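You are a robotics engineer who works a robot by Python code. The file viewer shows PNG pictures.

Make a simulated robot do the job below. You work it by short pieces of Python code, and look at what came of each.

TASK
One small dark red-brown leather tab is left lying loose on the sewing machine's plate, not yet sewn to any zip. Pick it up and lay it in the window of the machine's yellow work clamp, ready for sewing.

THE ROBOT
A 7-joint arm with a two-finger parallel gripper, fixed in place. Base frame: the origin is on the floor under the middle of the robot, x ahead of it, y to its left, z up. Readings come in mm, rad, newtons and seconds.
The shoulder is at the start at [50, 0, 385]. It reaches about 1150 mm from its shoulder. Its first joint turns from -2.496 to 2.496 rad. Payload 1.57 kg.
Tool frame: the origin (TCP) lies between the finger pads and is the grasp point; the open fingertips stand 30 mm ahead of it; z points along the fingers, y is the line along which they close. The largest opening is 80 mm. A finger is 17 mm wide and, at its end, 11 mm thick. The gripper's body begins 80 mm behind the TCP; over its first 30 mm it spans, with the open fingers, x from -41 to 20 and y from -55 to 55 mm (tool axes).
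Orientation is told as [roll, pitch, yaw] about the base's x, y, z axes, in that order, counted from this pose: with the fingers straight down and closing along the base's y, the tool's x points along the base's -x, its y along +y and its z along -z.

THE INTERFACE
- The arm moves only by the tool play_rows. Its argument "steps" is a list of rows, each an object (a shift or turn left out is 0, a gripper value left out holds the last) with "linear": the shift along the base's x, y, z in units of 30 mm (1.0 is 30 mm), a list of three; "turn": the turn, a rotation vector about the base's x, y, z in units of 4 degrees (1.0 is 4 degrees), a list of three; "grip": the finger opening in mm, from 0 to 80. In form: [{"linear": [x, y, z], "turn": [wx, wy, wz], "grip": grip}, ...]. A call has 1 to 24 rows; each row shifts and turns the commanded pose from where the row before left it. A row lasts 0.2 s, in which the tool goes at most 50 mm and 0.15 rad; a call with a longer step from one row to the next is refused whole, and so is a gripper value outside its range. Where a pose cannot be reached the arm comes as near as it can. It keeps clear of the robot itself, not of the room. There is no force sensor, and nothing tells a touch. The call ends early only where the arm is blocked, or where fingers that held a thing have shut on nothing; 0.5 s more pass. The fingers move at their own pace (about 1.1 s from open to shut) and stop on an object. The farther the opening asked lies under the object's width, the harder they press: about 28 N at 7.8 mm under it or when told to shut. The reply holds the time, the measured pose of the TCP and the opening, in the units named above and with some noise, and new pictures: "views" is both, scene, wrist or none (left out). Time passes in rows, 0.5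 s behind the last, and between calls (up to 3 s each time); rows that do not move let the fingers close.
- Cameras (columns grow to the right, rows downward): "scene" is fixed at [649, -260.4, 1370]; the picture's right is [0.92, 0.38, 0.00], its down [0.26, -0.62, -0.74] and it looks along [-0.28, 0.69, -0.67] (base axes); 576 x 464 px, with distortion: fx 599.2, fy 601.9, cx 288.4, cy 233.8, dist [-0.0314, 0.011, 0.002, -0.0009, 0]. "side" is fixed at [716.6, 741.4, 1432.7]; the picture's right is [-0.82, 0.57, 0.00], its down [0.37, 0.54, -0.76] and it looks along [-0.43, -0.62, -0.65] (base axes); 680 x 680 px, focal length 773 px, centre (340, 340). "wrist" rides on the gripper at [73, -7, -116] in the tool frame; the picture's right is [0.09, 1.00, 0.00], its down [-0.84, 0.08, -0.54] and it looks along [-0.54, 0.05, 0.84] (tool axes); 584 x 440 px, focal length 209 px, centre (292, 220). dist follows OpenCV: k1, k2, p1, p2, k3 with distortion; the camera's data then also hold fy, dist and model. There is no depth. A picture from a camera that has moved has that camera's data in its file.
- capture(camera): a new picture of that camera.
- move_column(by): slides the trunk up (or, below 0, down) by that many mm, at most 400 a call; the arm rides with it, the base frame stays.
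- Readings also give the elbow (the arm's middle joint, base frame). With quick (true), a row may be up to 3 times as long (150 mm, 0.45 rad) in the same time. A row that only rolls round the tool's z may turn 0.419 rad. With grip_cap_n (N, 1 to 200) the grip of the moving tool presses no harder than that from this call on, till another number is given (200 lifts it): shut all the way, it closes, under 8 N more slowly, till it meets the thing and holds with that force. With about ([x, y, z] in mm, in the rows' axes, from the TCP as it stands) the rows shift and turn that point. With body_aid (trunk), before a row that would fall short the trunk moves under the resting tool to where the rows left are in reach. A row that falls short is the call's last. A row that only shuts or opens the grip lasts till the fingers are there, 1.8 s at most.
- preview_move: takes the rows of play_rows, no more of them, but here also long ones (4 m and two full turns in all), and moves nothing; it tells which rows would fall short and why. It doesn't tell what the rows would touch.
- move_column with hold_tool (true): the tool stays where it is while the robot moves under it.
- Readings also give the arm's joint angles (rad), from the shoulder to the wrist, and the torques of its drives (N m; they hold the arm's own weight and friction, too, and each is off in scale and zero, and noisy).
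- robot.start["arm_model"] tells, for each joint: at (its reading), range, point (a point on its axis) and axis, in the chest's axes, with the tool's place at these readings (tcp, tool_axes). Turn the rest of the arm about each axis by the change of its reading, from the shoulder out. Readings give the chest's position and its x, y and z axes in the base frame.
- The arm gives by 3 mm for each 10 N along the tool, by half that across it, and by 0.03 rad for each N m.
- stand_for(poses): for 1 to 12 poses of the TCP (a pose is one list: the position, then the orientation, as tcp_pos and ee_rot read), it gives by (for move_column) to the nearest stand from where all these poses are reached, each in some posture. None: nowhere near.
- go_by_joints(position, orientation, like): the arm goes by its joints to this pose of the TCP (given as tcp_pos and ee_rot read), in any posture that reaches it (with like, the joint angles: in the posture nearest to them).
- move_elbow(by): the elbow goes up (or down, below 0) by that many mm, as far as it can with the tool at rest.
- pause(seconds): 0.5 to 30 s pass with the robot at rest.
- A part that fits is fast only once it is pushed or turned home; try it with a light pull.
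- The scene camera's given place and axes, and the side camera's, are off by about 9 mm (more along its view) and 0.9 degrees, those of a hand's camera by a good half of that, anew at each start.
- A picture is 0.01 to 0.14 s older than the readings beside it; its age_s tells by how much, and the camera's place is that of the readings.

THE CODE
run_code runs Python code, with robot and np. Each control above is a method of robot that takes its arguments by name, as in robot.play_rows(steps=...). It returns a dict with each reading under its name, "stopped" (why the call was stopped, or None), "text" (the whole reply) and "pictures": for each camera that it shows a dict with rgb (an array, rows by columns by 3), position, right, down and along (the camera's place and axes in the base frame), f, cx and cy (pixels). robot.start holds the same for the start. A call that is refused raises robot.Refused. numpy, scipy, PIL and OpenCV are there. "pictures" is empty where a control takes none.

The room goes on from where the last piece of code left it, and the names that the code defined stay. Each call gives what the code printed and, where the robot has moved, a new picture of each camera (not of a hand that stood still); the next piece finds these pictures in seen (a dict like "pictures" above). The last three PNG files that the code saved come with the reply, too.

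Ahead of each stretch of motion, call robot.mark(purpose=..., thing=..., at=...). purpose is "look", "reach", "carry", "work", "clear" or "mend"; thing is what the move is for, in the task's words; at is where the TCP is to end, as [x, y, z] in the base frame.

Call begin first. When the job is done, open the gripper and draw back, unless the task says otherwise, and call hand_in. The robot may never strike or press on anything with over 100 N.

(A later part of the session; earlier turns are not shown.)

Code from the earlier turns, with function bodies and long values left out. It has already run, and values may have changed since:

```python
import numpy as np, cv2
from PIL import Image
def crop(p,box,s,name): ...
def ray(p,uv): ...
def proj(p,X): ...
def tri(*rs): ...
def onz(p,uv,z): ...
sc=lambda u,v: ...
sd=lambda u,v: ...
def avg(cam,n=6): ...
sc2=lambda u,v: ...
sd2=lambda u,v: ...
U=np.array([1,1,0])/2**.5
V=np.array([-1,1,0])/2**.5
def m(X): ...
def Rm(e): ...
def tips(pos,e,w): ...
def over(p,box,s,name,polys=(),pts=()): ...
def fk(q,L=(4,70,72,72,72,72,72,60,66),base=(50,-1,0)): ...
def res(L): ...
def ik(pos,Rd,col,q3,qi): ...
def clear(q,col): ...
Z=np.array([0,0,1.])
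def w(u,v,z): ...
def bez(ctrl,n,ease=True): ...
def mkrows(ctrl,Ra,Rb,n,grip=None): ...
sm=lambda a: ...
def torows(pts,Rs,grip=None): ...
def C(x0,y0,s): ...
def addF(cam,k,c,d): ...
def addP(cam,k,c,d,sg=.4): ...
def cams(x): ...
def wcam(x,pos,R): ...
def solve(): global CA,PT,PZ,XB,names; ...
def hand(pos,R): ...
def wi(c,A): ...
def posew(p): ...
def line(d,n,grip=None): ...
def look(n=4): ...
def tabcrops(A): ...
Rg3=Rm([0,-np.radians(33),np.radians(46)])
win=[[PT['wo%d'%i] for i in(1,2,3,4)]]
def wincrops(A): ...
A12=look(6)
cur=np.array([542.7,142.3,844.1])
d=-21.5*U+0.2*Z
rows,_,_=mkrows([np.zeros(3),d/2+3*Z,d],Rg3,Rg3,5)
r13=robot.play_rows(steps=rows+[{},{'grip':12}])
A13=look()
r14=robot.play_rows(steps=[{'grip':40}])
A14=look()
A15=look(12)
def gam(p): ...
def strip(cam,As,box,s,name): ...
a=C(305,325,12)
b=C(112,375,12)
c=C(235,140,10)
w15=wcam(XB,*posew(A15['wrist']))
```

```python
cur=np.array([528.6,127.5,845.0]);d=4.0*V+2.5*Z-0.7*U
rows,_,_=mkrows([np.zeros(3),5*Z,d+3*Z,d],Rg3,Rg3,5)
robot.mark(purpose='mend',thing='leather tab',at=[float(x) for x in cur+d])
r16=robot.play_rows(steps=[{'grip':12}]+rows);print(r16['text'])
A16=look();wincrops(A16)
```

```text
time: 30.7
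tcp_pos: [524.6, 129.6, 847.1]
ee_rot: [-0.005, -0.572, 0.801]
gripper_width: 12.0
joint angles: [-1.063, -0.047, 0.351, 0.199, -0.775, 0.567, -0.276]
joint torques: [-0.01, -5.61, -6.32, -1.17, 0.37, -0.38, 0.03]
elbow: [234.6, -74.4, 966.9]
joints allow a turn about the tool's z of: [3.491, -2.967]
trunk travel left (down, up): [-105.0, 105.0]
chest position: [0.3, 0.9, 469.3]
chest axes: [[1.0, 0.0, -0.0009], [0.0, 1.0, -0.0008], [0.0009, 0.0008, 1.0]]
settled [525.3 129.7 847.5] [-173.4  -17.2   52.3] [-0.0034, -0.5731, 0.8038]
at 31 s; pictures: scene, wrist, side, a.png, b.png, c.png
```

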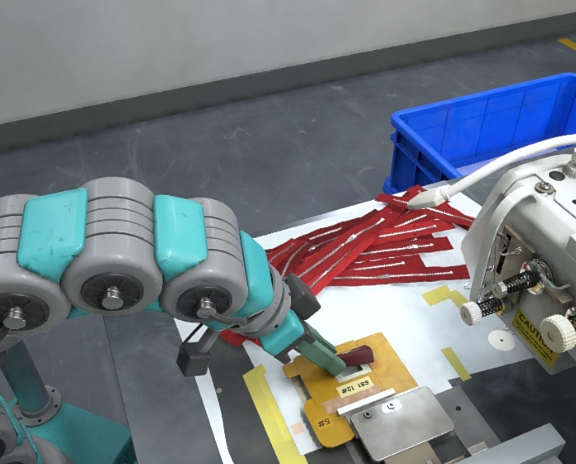

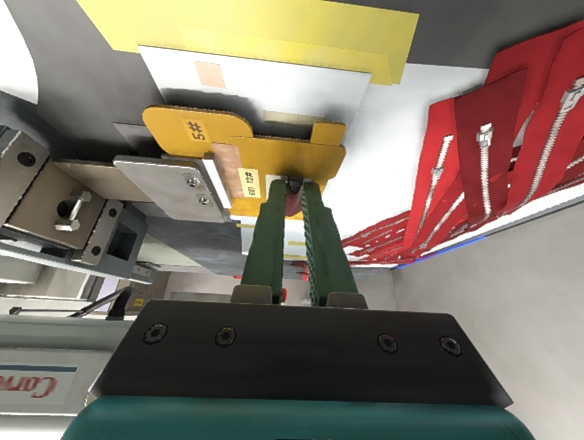

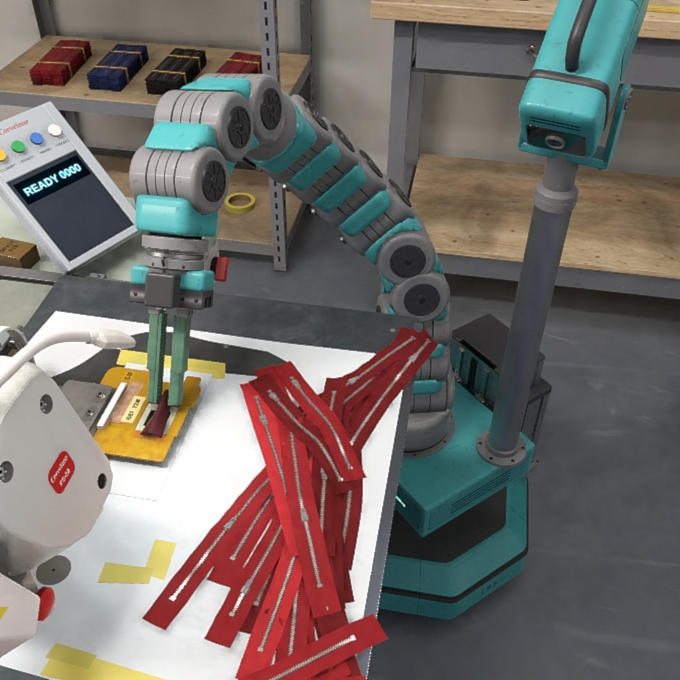

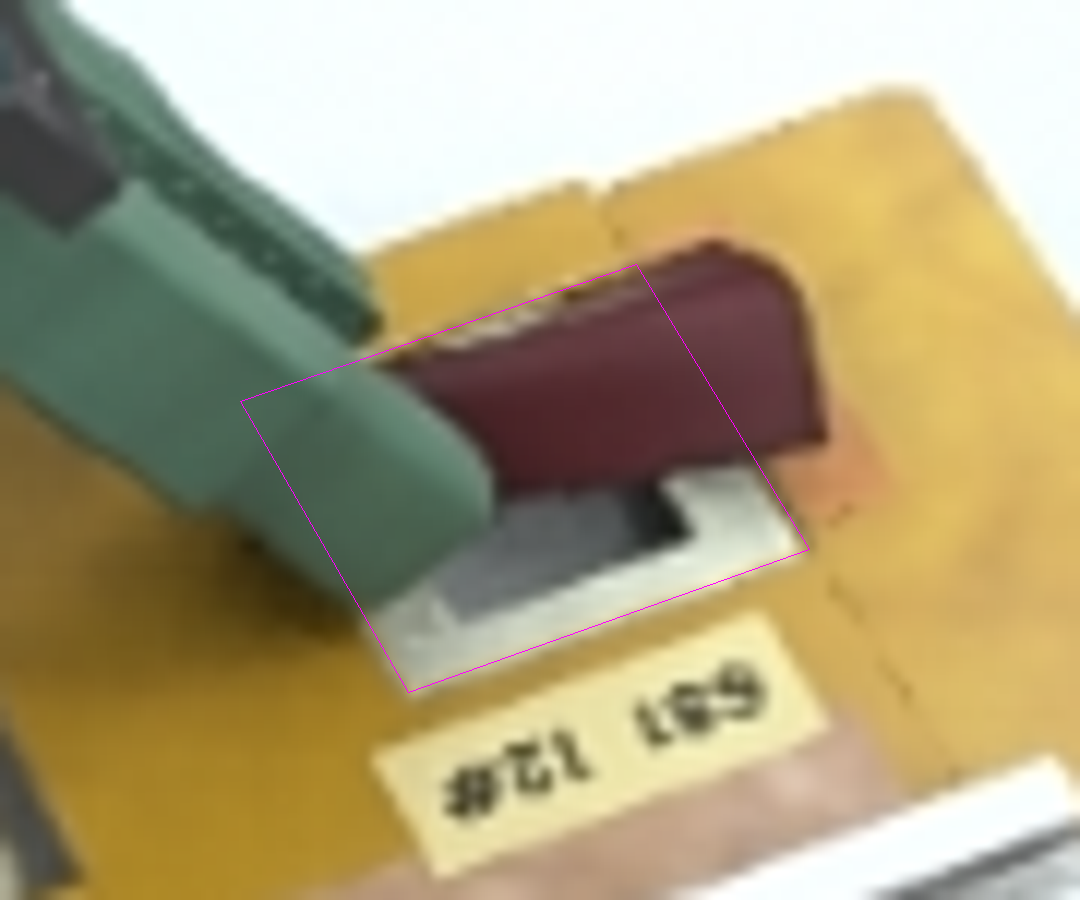

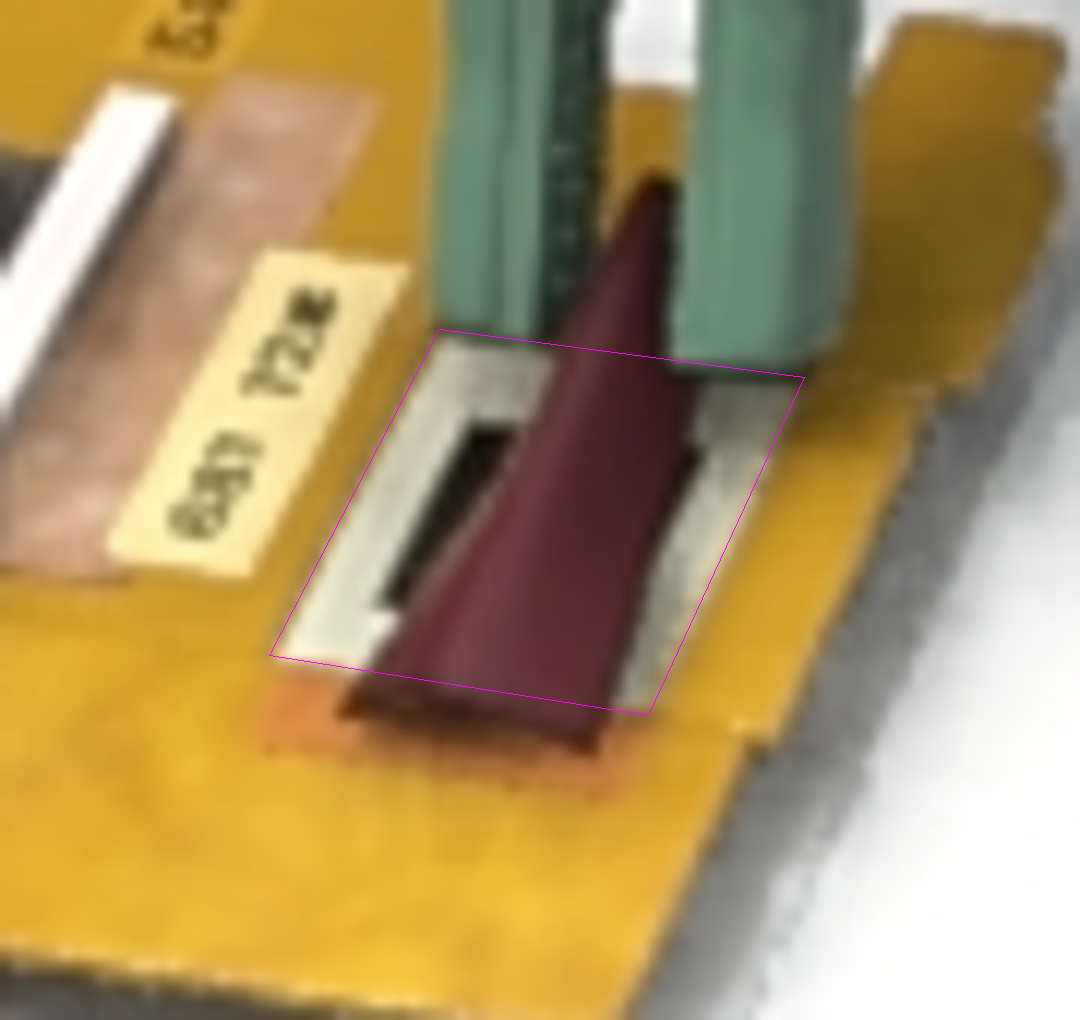

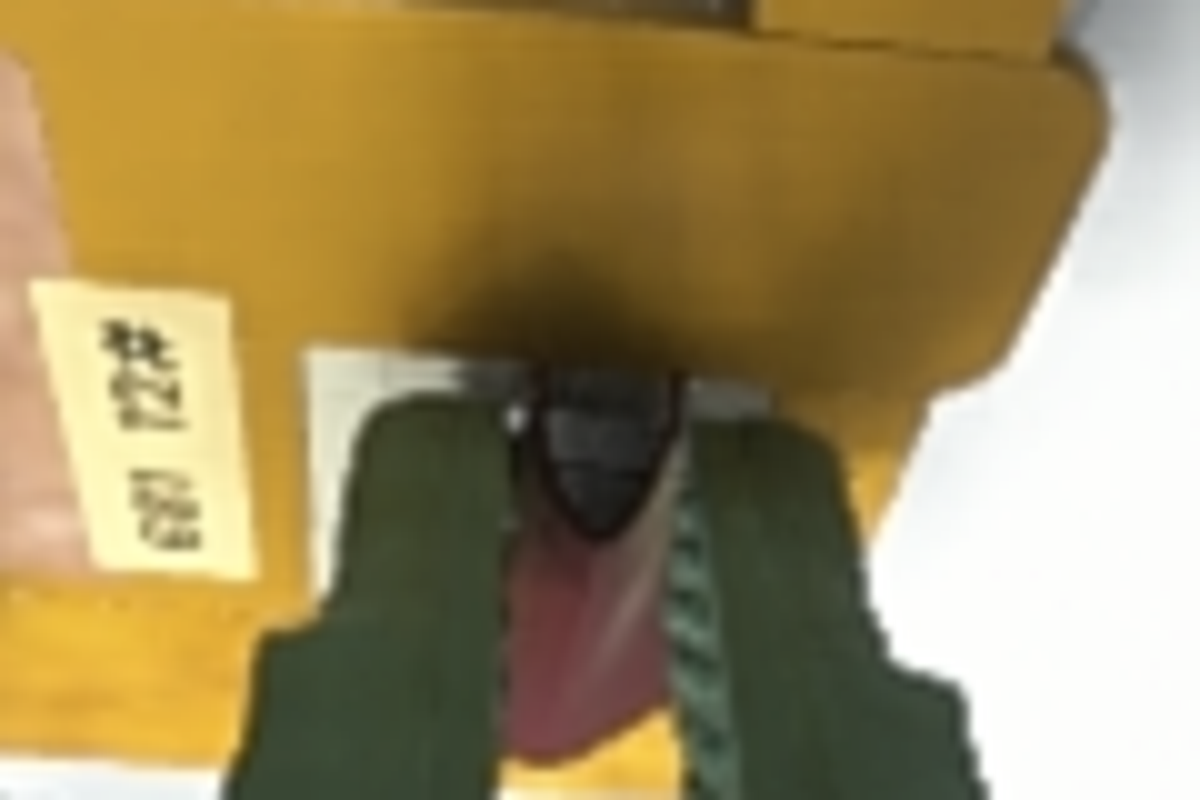

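```python
robot.mark(purpose='clear',thing='leather tab',at=[525.0,129.7,847.3])
r17=robot.play_rows(steps=[{'grip':40}]);print(r17['text'])
A17=look();wincrops(A17)
```

```text
time: 31.7
tcp_pos: [524.5, 129.7, 847.4]
ee_rot: [-0.001, -0.572, 0.799]
gripper_width: 40.0
joint angles: [-1.065, -0.047, 0.349, 0.199, -0.775, 0.569, -0.276]
joint torques: [-0.05, -4.8, -6.36, -1.02, 0.4, -0.45, 0.09]
elbow: [236.0, -74.2, 965.3]
joints allow a turn about the tool's z of: [3.491, -2.967]
trunk travel left (down, up): [-105.0, 105.0]
chest position: [0.3, 0.9, 469.3]
chest axes: [[1.0, 0.0, -0.0009], [0.0, 1.0, -0.0008], [0.0009, 0.0008, 1.0]]
settled [525.1 129.8 847.8] [-173.4  -16.9   52.6] [-0.003, -0.5719, 0.8034]
at 32 s; pictures: scene, wrist, side, a.png, b.png, c.png
```

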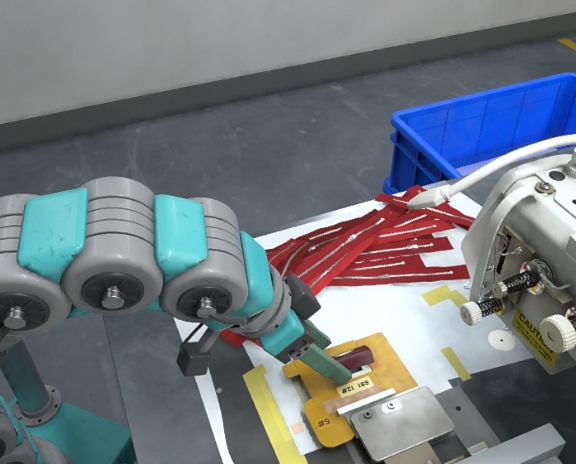

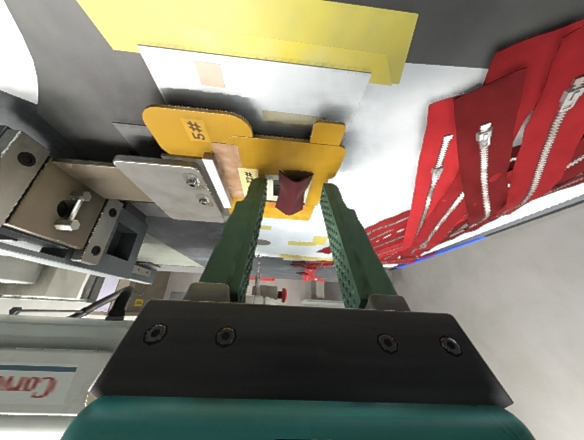

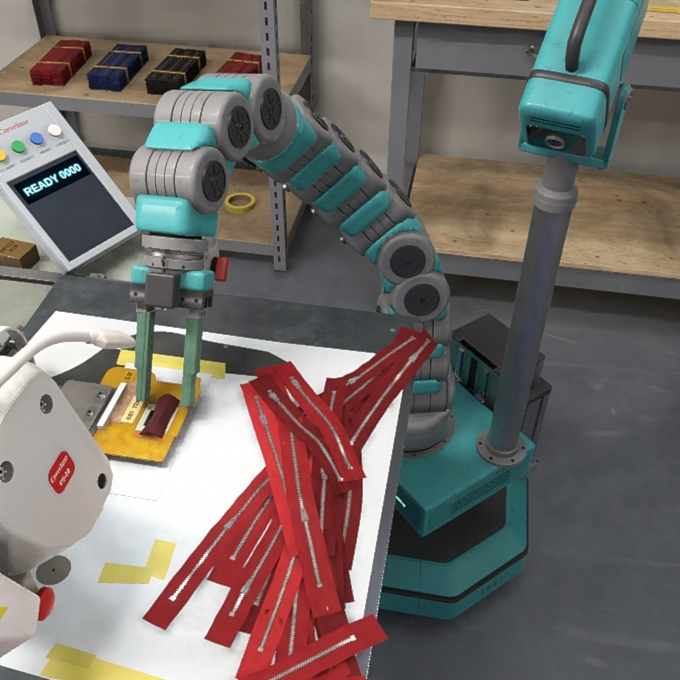

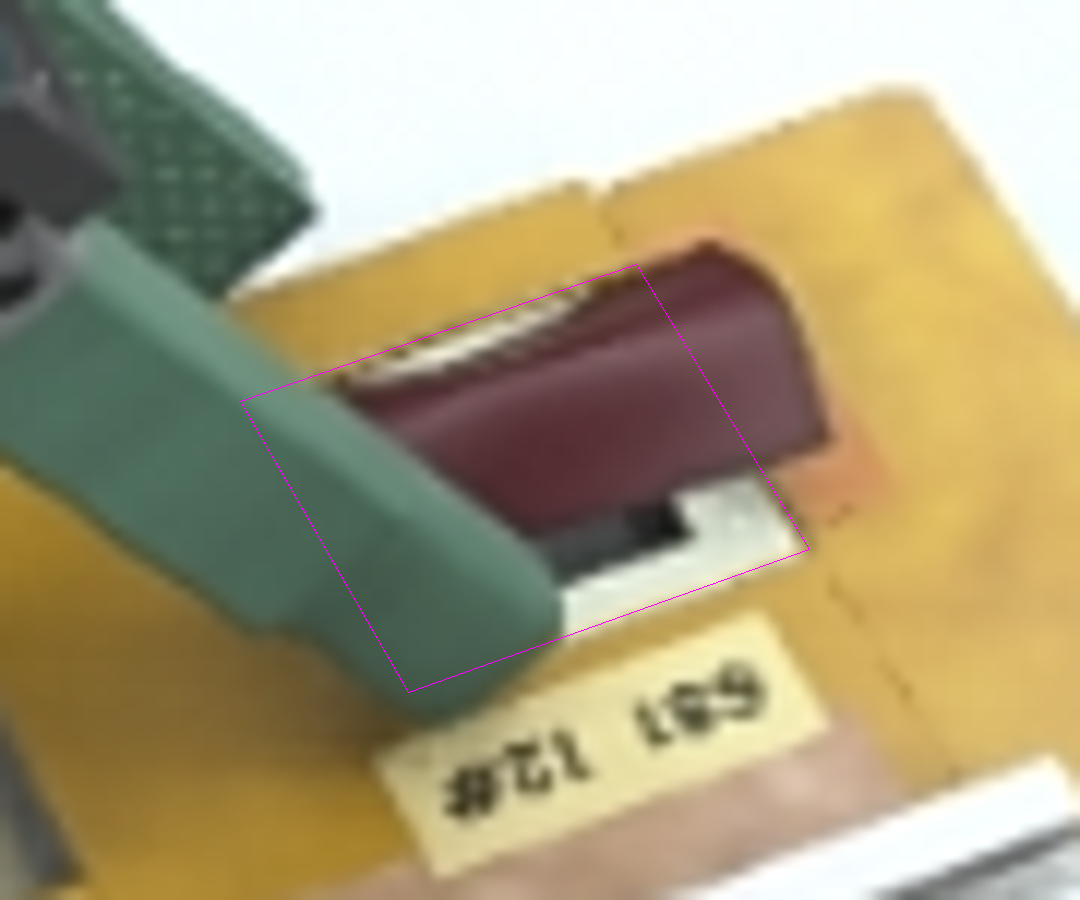

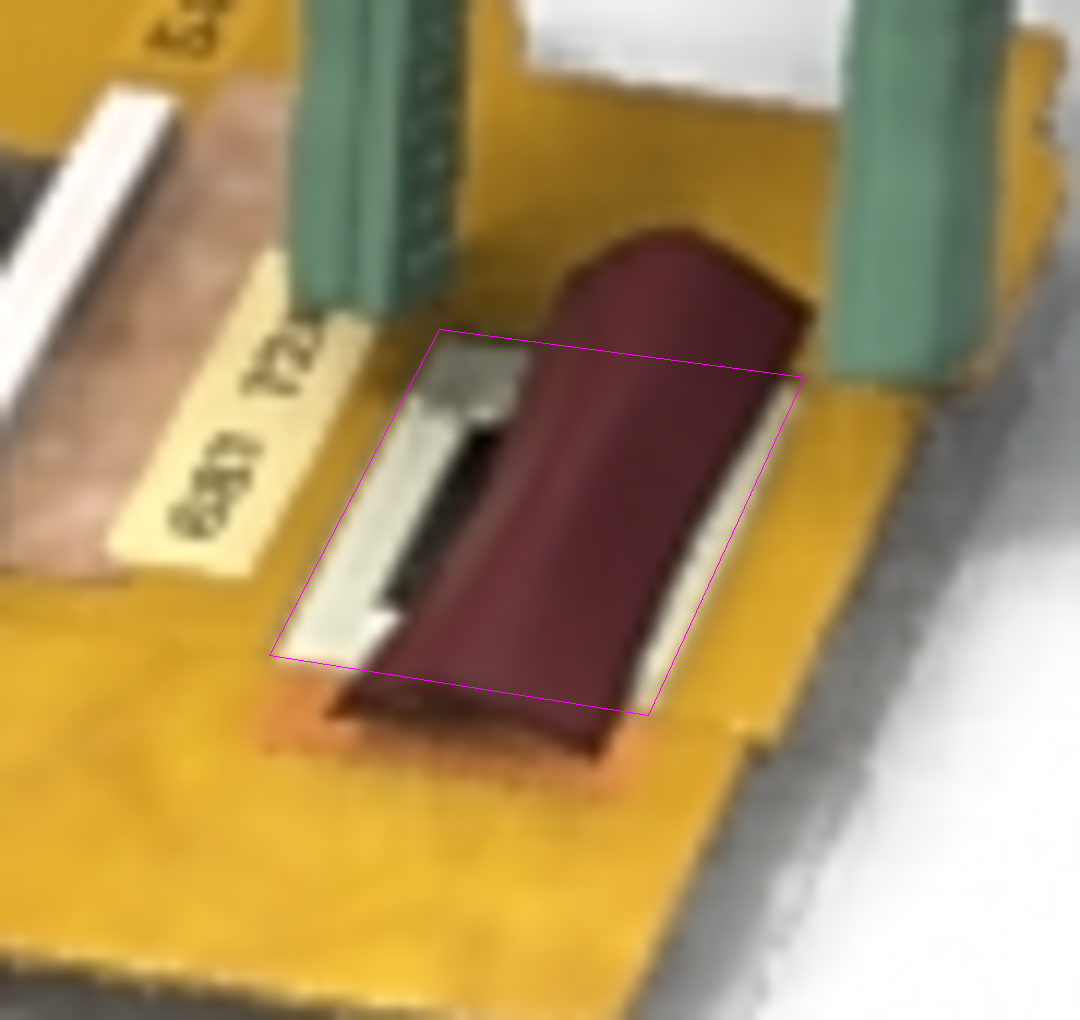

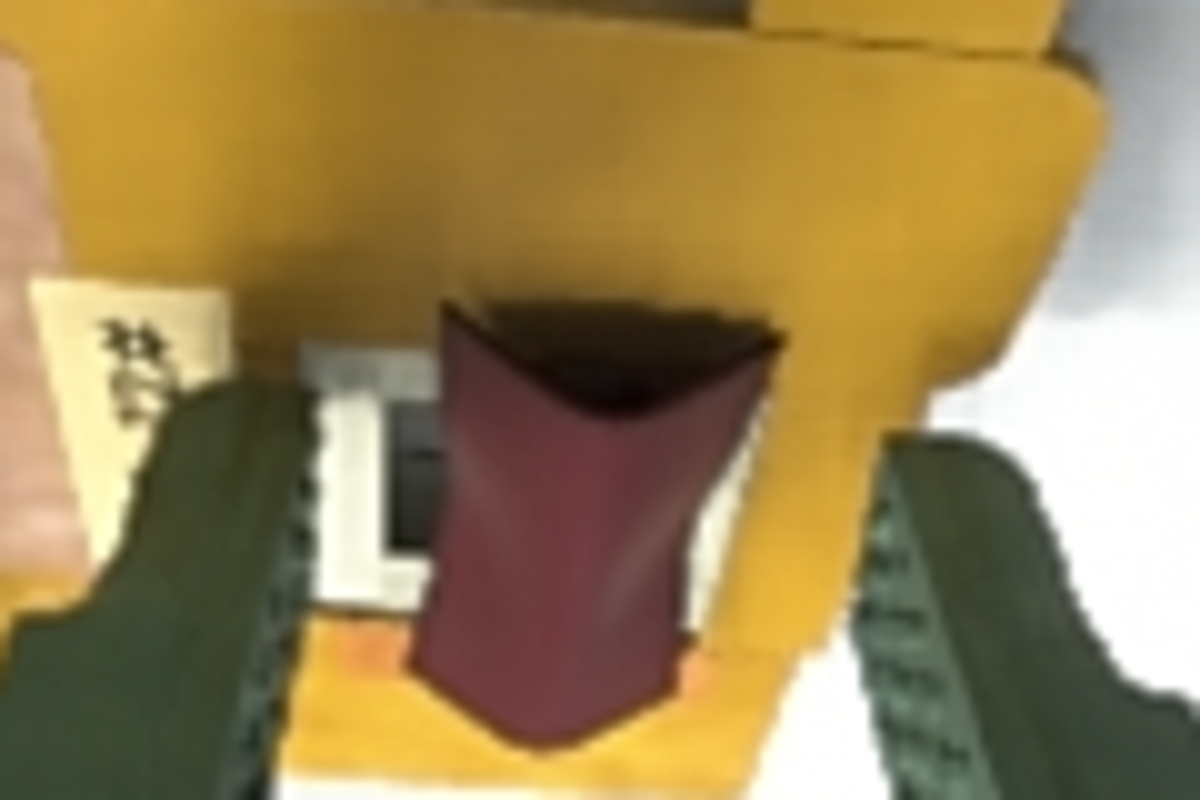

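```python
cur=np.array([524.8,129.7,847.5]);print(m(cur+Rg3@[8,0,30]))
d1=11*Z+4*U+0.3*V;d2=4*U-14.3*Z
robot.mark(purpose='work',thing='leather tab',at=[float(x) for x in cur+d1+d2])
up=line(d1,3);up[2]['grip']=0
r18=robot.play_rows(steps=up+[{'grip':0},{},{}]+line(d2,7));print(r18['text'])
r18=robot.pause(seconds=6);print(r18['joint torques'])
A18=look();wincrops(A18)
```

```text
[-164.1  -16.6   22.8]
time: 34.5
tcp_pos: [531.0, 134.3, 843.6]
ee_rot: [-0.005, -0.579, 0.805]
gripper_width: 0.1
joint angles: [-1.056, -0.044, 0.353, 0.201, -0.77, 0.56, -0.278]
joint torques: [-0.31, -4.69, -6.19, -0.55, 0.44, -0.21, -0.02]
elbow: [238.4, -72.7, 965.0]
joints allow a turn about the tool's z of: [3.491, -2.967]
trunk travel left (down, up): [-105.0, 105.0]
chest position: [0.3, 0.9, 469.3]
chest axes: [[1.0, 0.0, -0.0009], [0.0, 1.0, -0.0008], [0.0009, 0.0008, 1.0]]
[-0.18, -5.29, -6.45, -1.62, 0.35, -0.17, 0.07]
settled [530.4 135.  844.2] [-166.  -17.   49.] [-0.0072, -0.5779, 0.8037]
at 41 s; pictures: scene, wrist, side, a.png, b.png, c.png
```

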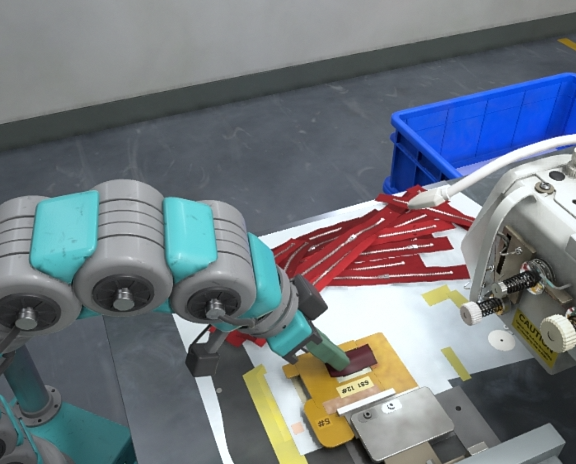

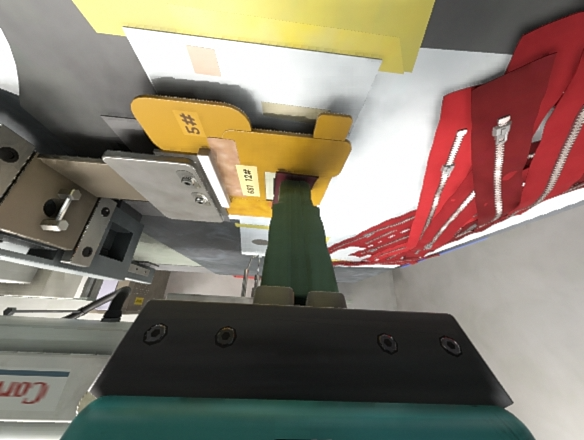

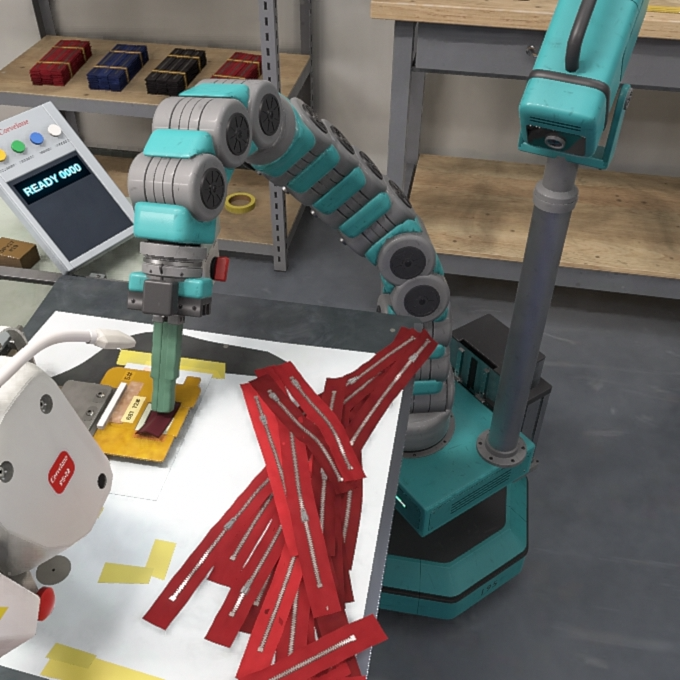

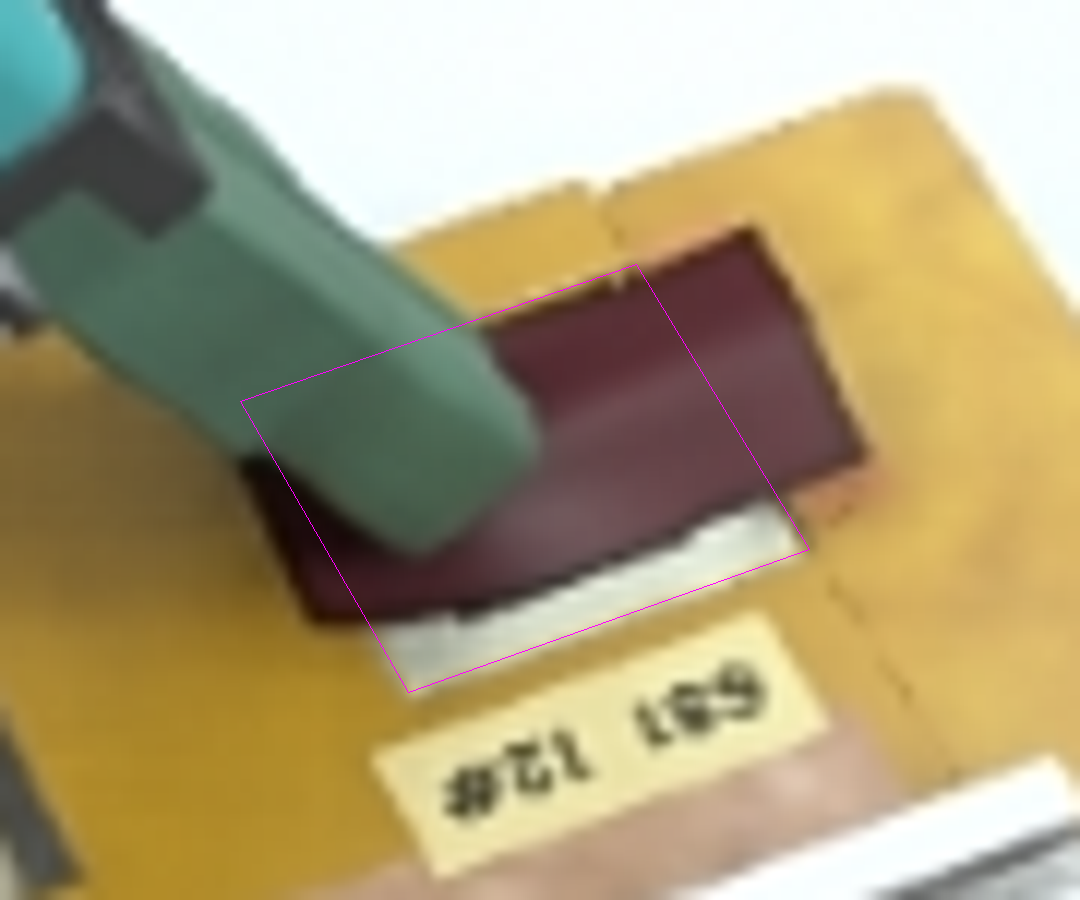

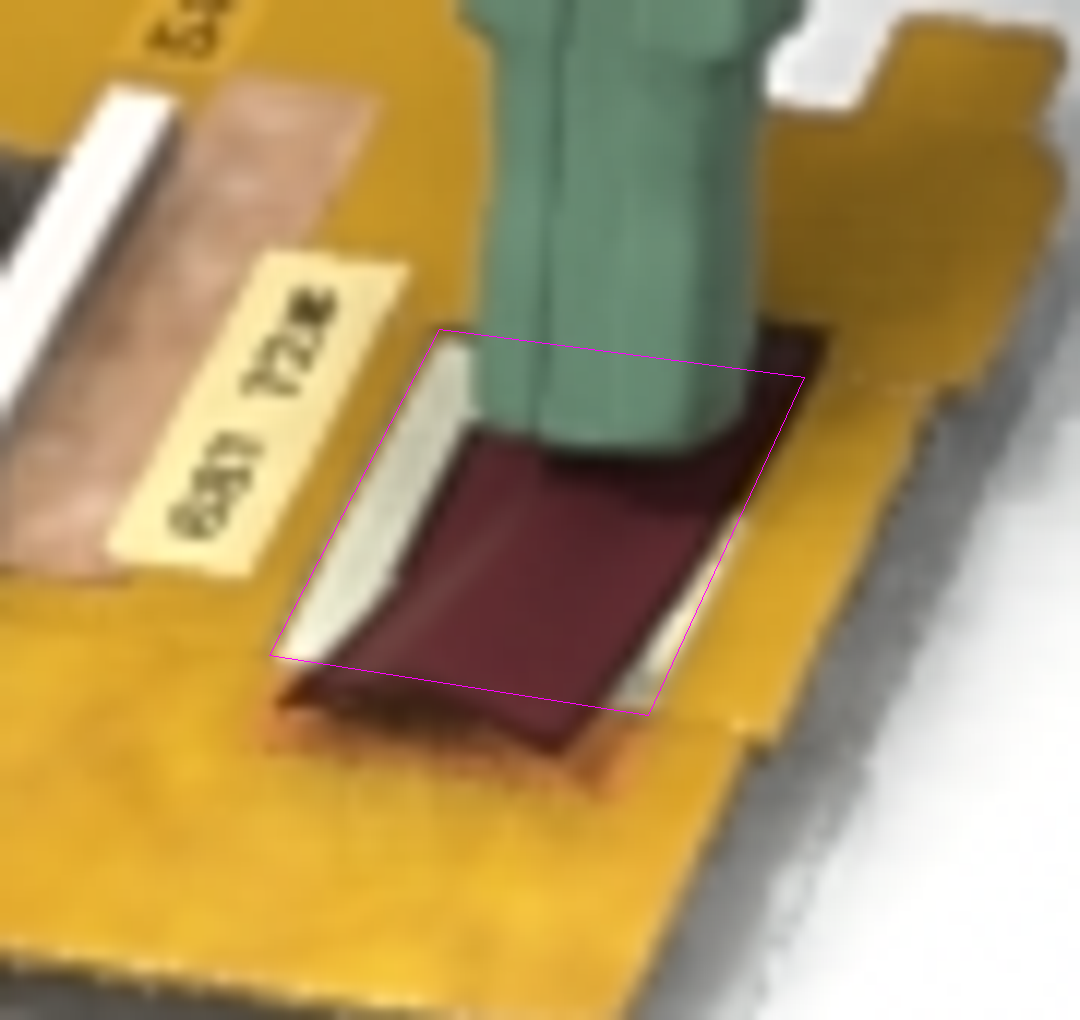

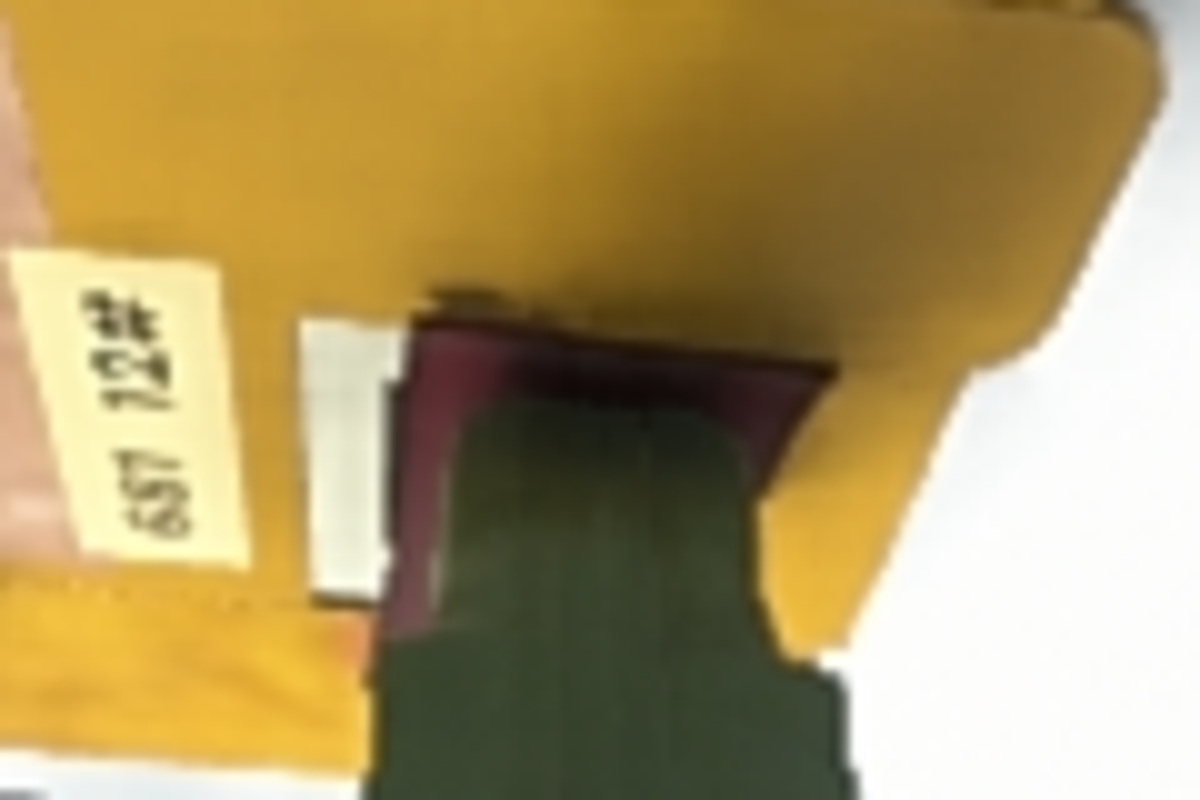

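```python
w18=wcam(XB,*posew(A18['wrist']))
def meas(dd):
    for n,rs in dd.items():
        X,e=tri(*[ray(*r) for r in rs]);print(n,m(X),round(X[2],1),np.array(e))
meas({'C':[(CA['scene'],a(752,224)),(CA['side'],b(557,757))],'D':[(CA['scene'],a(872,458)),(CA['side'],b(270,708))],
 'A':[(CA['side'],b(838,332)),(w18,c(843,368))],'B':[(CA['scene'],a(310,627)),(w18,c(415,314))]})
```

```text
C [-109.4   -6.4   24.2] 819.4 [0.2 0.2]
D [-111.3  -34.2   22.8] 817.9 [0.2 0.2]
A [-166.4   -1.2   21.3] 816.5 [0.1 0.1]
B [-167.8  -30.3   21.8] 816.9 [0.4 0.4]
at 41 s; pictures: none, as the robot has not moved
```

```python
cur=np.array([530.7,134.7,843.9]);d=-2.2*U-4.0*V
Rg4=Rm([0,-np.radians(33),np.radians(50)])
rows,_,_=mkrows([np.zeros(3),d],Rg3,Rg4,5)
robot.mark(purpose='work',thing='leather tab',at=[float(x) for x in cur+d])
r19=robot.play_rows(steps=rows,about=[float(x) for x in Rg3@[8,0,30]]);print(r19['text'])
A19=look()
over(wi('side',A19),(112,375,202,460),8,'p.jpg',win)
robot.mark(purpose='clear',thing='leather tab',at=[float(x) for x in cur+d+13*Z])
r20=robot.play_rows(steps=line(13*Z,5));print(r20['text'])
A20=look();wincrops(A20)
```

```text
time: 41.8
tcp_pos: [530.9, 129.0, 844.7]
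ee_rot: [0.0, -0.571, 0.873]
gripper_width: 0.1
joint angles: [-1.086, -0.038, 0.365, 0.178, -0.764, 0.579, -0.382]
joint torques: [-0.25, -3.34, -6.4, -0.09, 0.4, 0.44, 0.03]
elbow: [246.6, -72.3, 960.9]
joints allow a turn about the tool's z of: [3.491, -2.967]
trunk travel left (down, up): [-105.0, 105.0]
chest position: [0.3, 0.9, 469.3]
chest axes: [[1.0, 0.0, -0.0009], [0.0, 1.0, -0.0007], [0.0009, 0.0007, 1.0]]
settled [531.7 130.5 844.4] [-168.2  -21.1   49.3] [-0.0016, -0.5693, 0.8735]
time: 43.1
tcp_pos: [531.7, 129.3, 857.6]
ee_rot: [-0.002, -0.572, 0.873]
gripper_width: 0.1
joint angles: [-1.103, -0.028, 0.351, 0.159, -0.749, 0.593, -0.403]
joint torques: [0.07, -5.87, -6.63, -1.67, 0.53, -0.29, 0.1]
elbow: [244.0, -62.8, 967.5]
joints allow a turn about the tool's z of: [3.491, -2.967]
trunk travel left (down, up): [-105.0, 105.0]
chest position: [0.4, 0.9, 469.3]
chest axes: [[1.0, 0.0, -0.001], [0.0, 1.0, -0.0008], [0.001, 0.0008, 1.0]]
settled [530.7 131.3 856.7] [-168.4  -19.8   61.6] [0.0007, -0.5707, 0.8715]
at 43 s; pictures: scene, wrist, side, a.png, b.png, c.png
```

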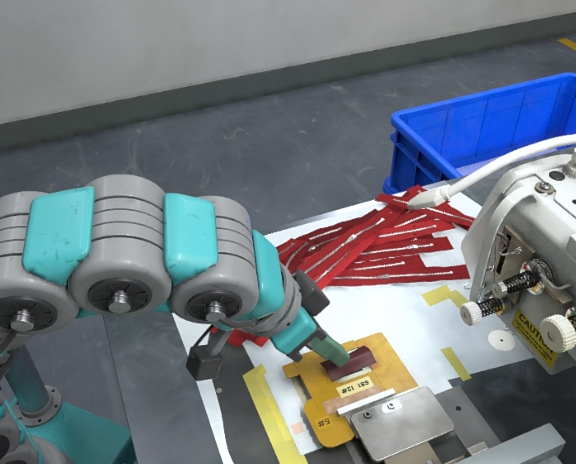

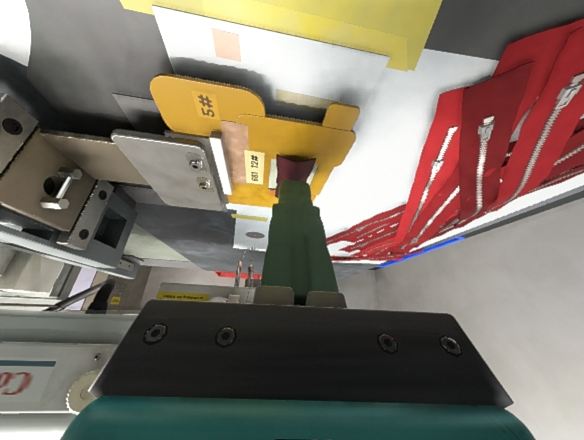

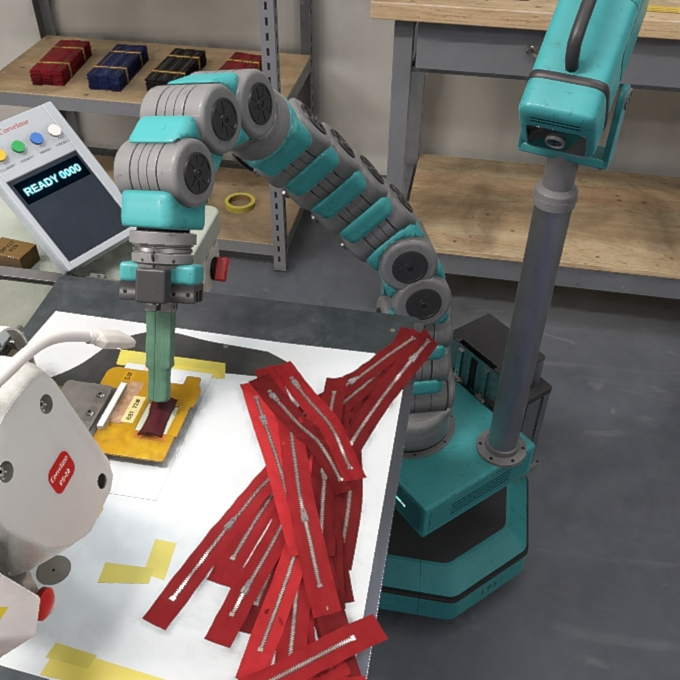

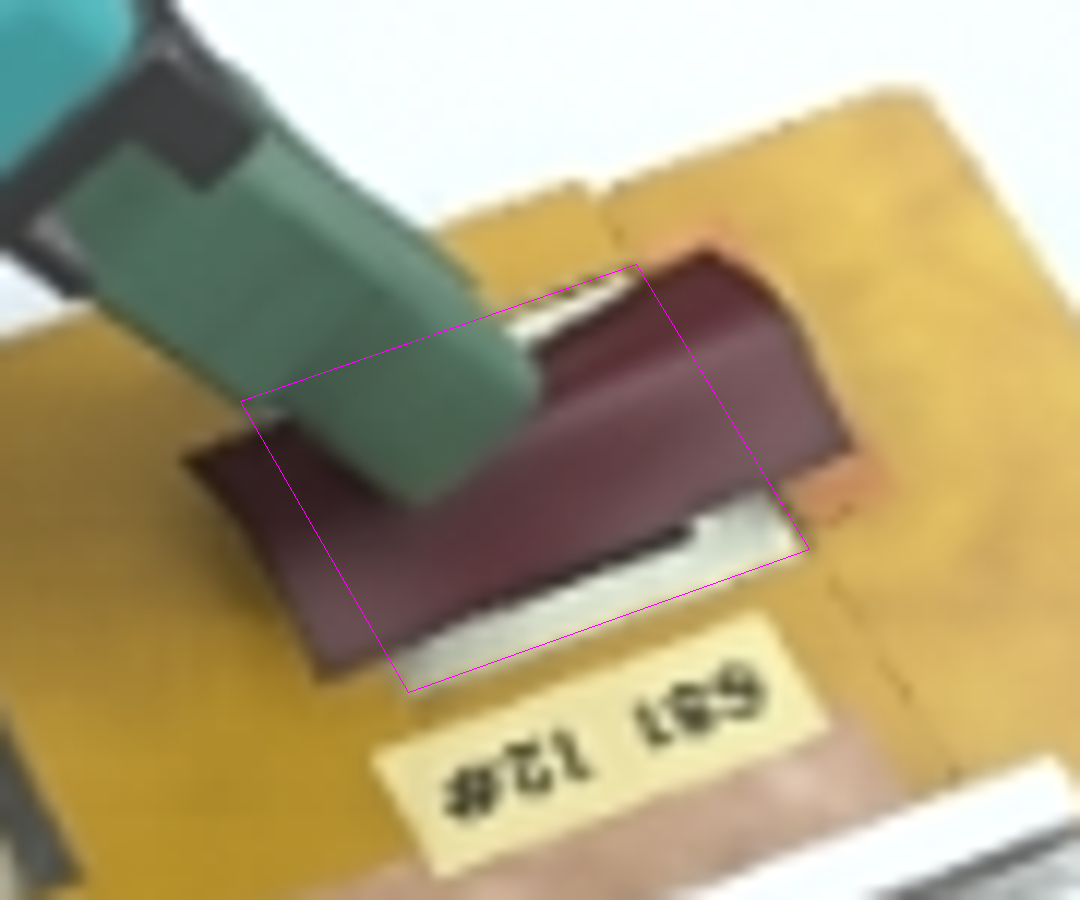

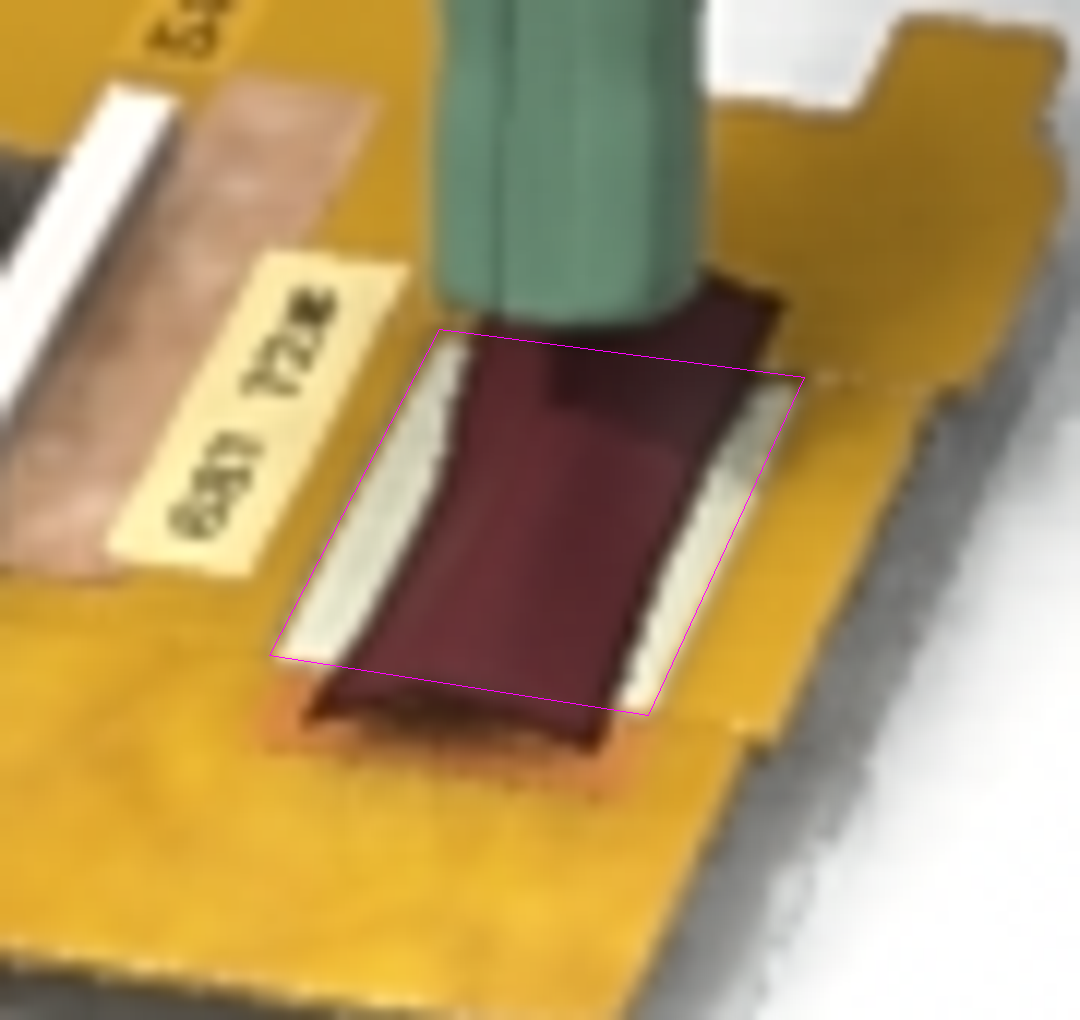

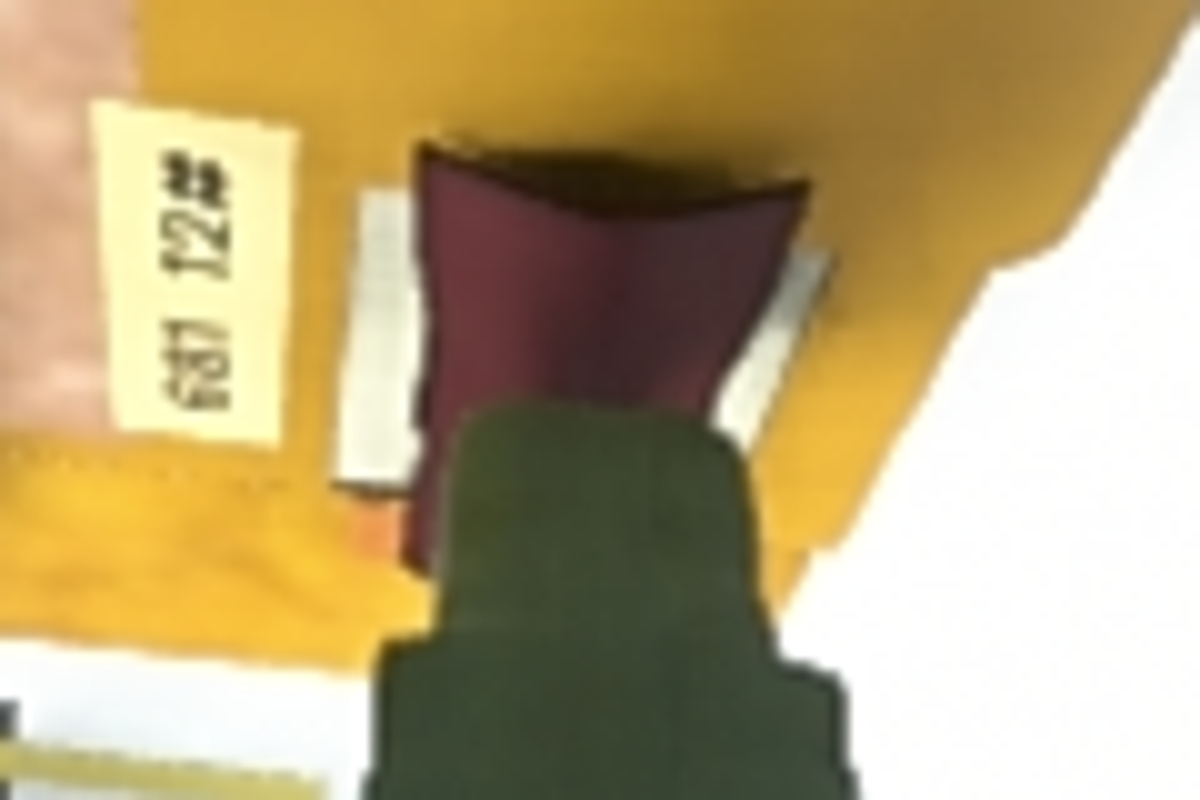

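```python
w20=wcam(XB,*posew(A20['wrist']))
meas({'C':[(CA['scene'],a(708,248)),(CA['side'],b(597,755))],'D':[(CA['scene'],a(857,448)),(CA['side'],b(298,719))],'farridge':[(CA['scene'],a(790,312)),(CA['side'],b(445,695))],
 'A':[(CA['side'],b(790,300)),(w20,c(812,183)),(CA['scene'],a(178,459))],'B':[(CA['scene'],a(320,682)),(w20,c(416,140))],'nearridge':[(CA['scene'],a(262,540)),(w20,c(615,213))]})
over(wi('scene',A19),(305,325,395,400),10,'a.png',win);over(wi('side',A19),(112,375,202,460),10,'b.png',win)
```

```text
C [-113.1   -4.8   20.6] 815.8 [0.1 0.1]
D [-111.5  -31.9   21.5] 816.7 [0.2 0.2]
farridge [-112.2  -18.1   26.4] 821.5 [0.3 0.3]
A [-170.8   -6.9   19.8] 815.0 [0.6 0.8 0.5]
B [-168.4  -34.    18.6] 813.8 [0.3 0.3]
nearridge [-167.6  -19.6   21.7] 816.9 [0.2 0.2]
at 43 s; pictures: a.png, b.png
```

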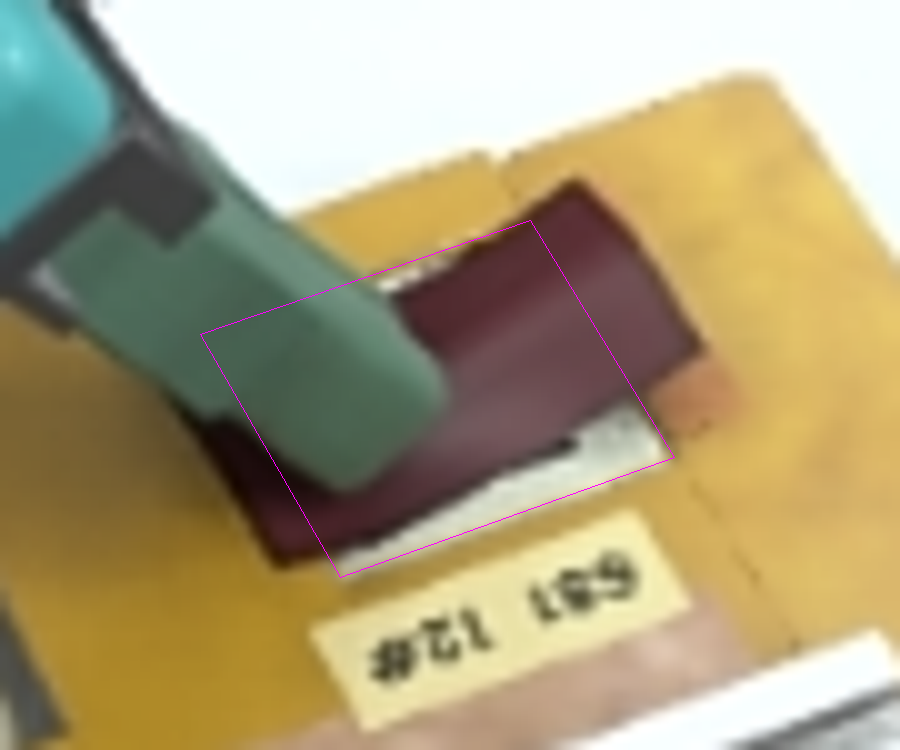

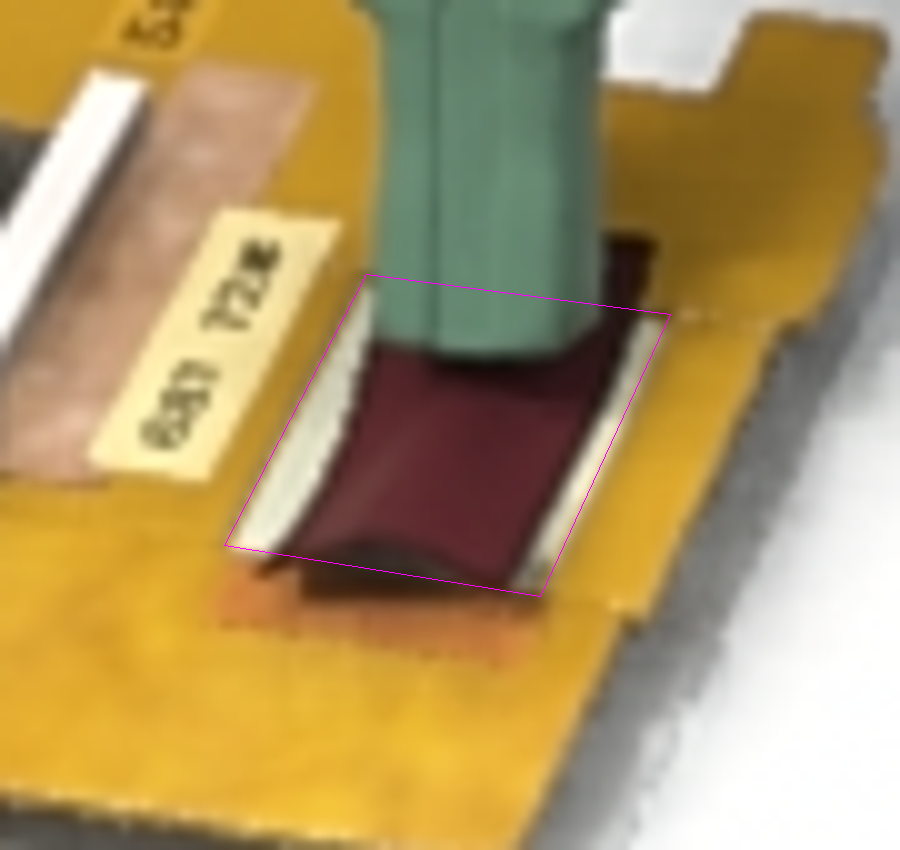

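```python
cur=np.array([531.2,130.2,857.2]);Rg5=Rm([0,-np.radians(33),np.radians(47)])
ct=w(-127.5,-19.2,0);tg=ct-Rg5@[8,0,30];tg[2]=843.9
rows,_,_=mkrows([cur,cur+22*U,tg+14*Z,tg],Rg4,Rg5,10)
robot.mark(purpose='work',thing='leather tab',at=[float(x) for x in tg])
r21=robot.play_rows(steps=rows);print(r21['text'])
r21=robot.pause(seconds=8);print(r21['joint torques'])
A21=look();wincrops(A21)
```

```text
time: 45.4
tcp_pos: [554.4, 153.0, 845.5]
ee_rot: [0.006, -0.573, 0.817]
gripper_width: 0.1
joint angles: [-1.096, -0.005, 0.354, 0.155, -0.731, 0.572, -0.36]
joint torques: [-0.38, -6.72, -6.85, -1.14, 0.46, -0.47, 0.04]
elbow: [259.3, -43.0, 965.2]
joints allow a turn about the tool's z of: [3.491, -2.793]
trunk travel left (down, up): [-105.0, 105.0]
chest position: [0.4, 1.0, 469.3]
chest axes: [[1.0, 0.0, -0.0011], [0.0, 1.0, -0.001], [0.0011, 0.001, 1.0]]
[-0.33, -6.7, -6.74, -1.17, 0.45, -0.42, 0.07]
settled [554.4 154.3 844.6] [-135.4  -20.3   49.4] [0.0033, -0.5728, 0.8175]
at 53 s; pictures: scene, wrist, side, a.png, b.png, c.png
```

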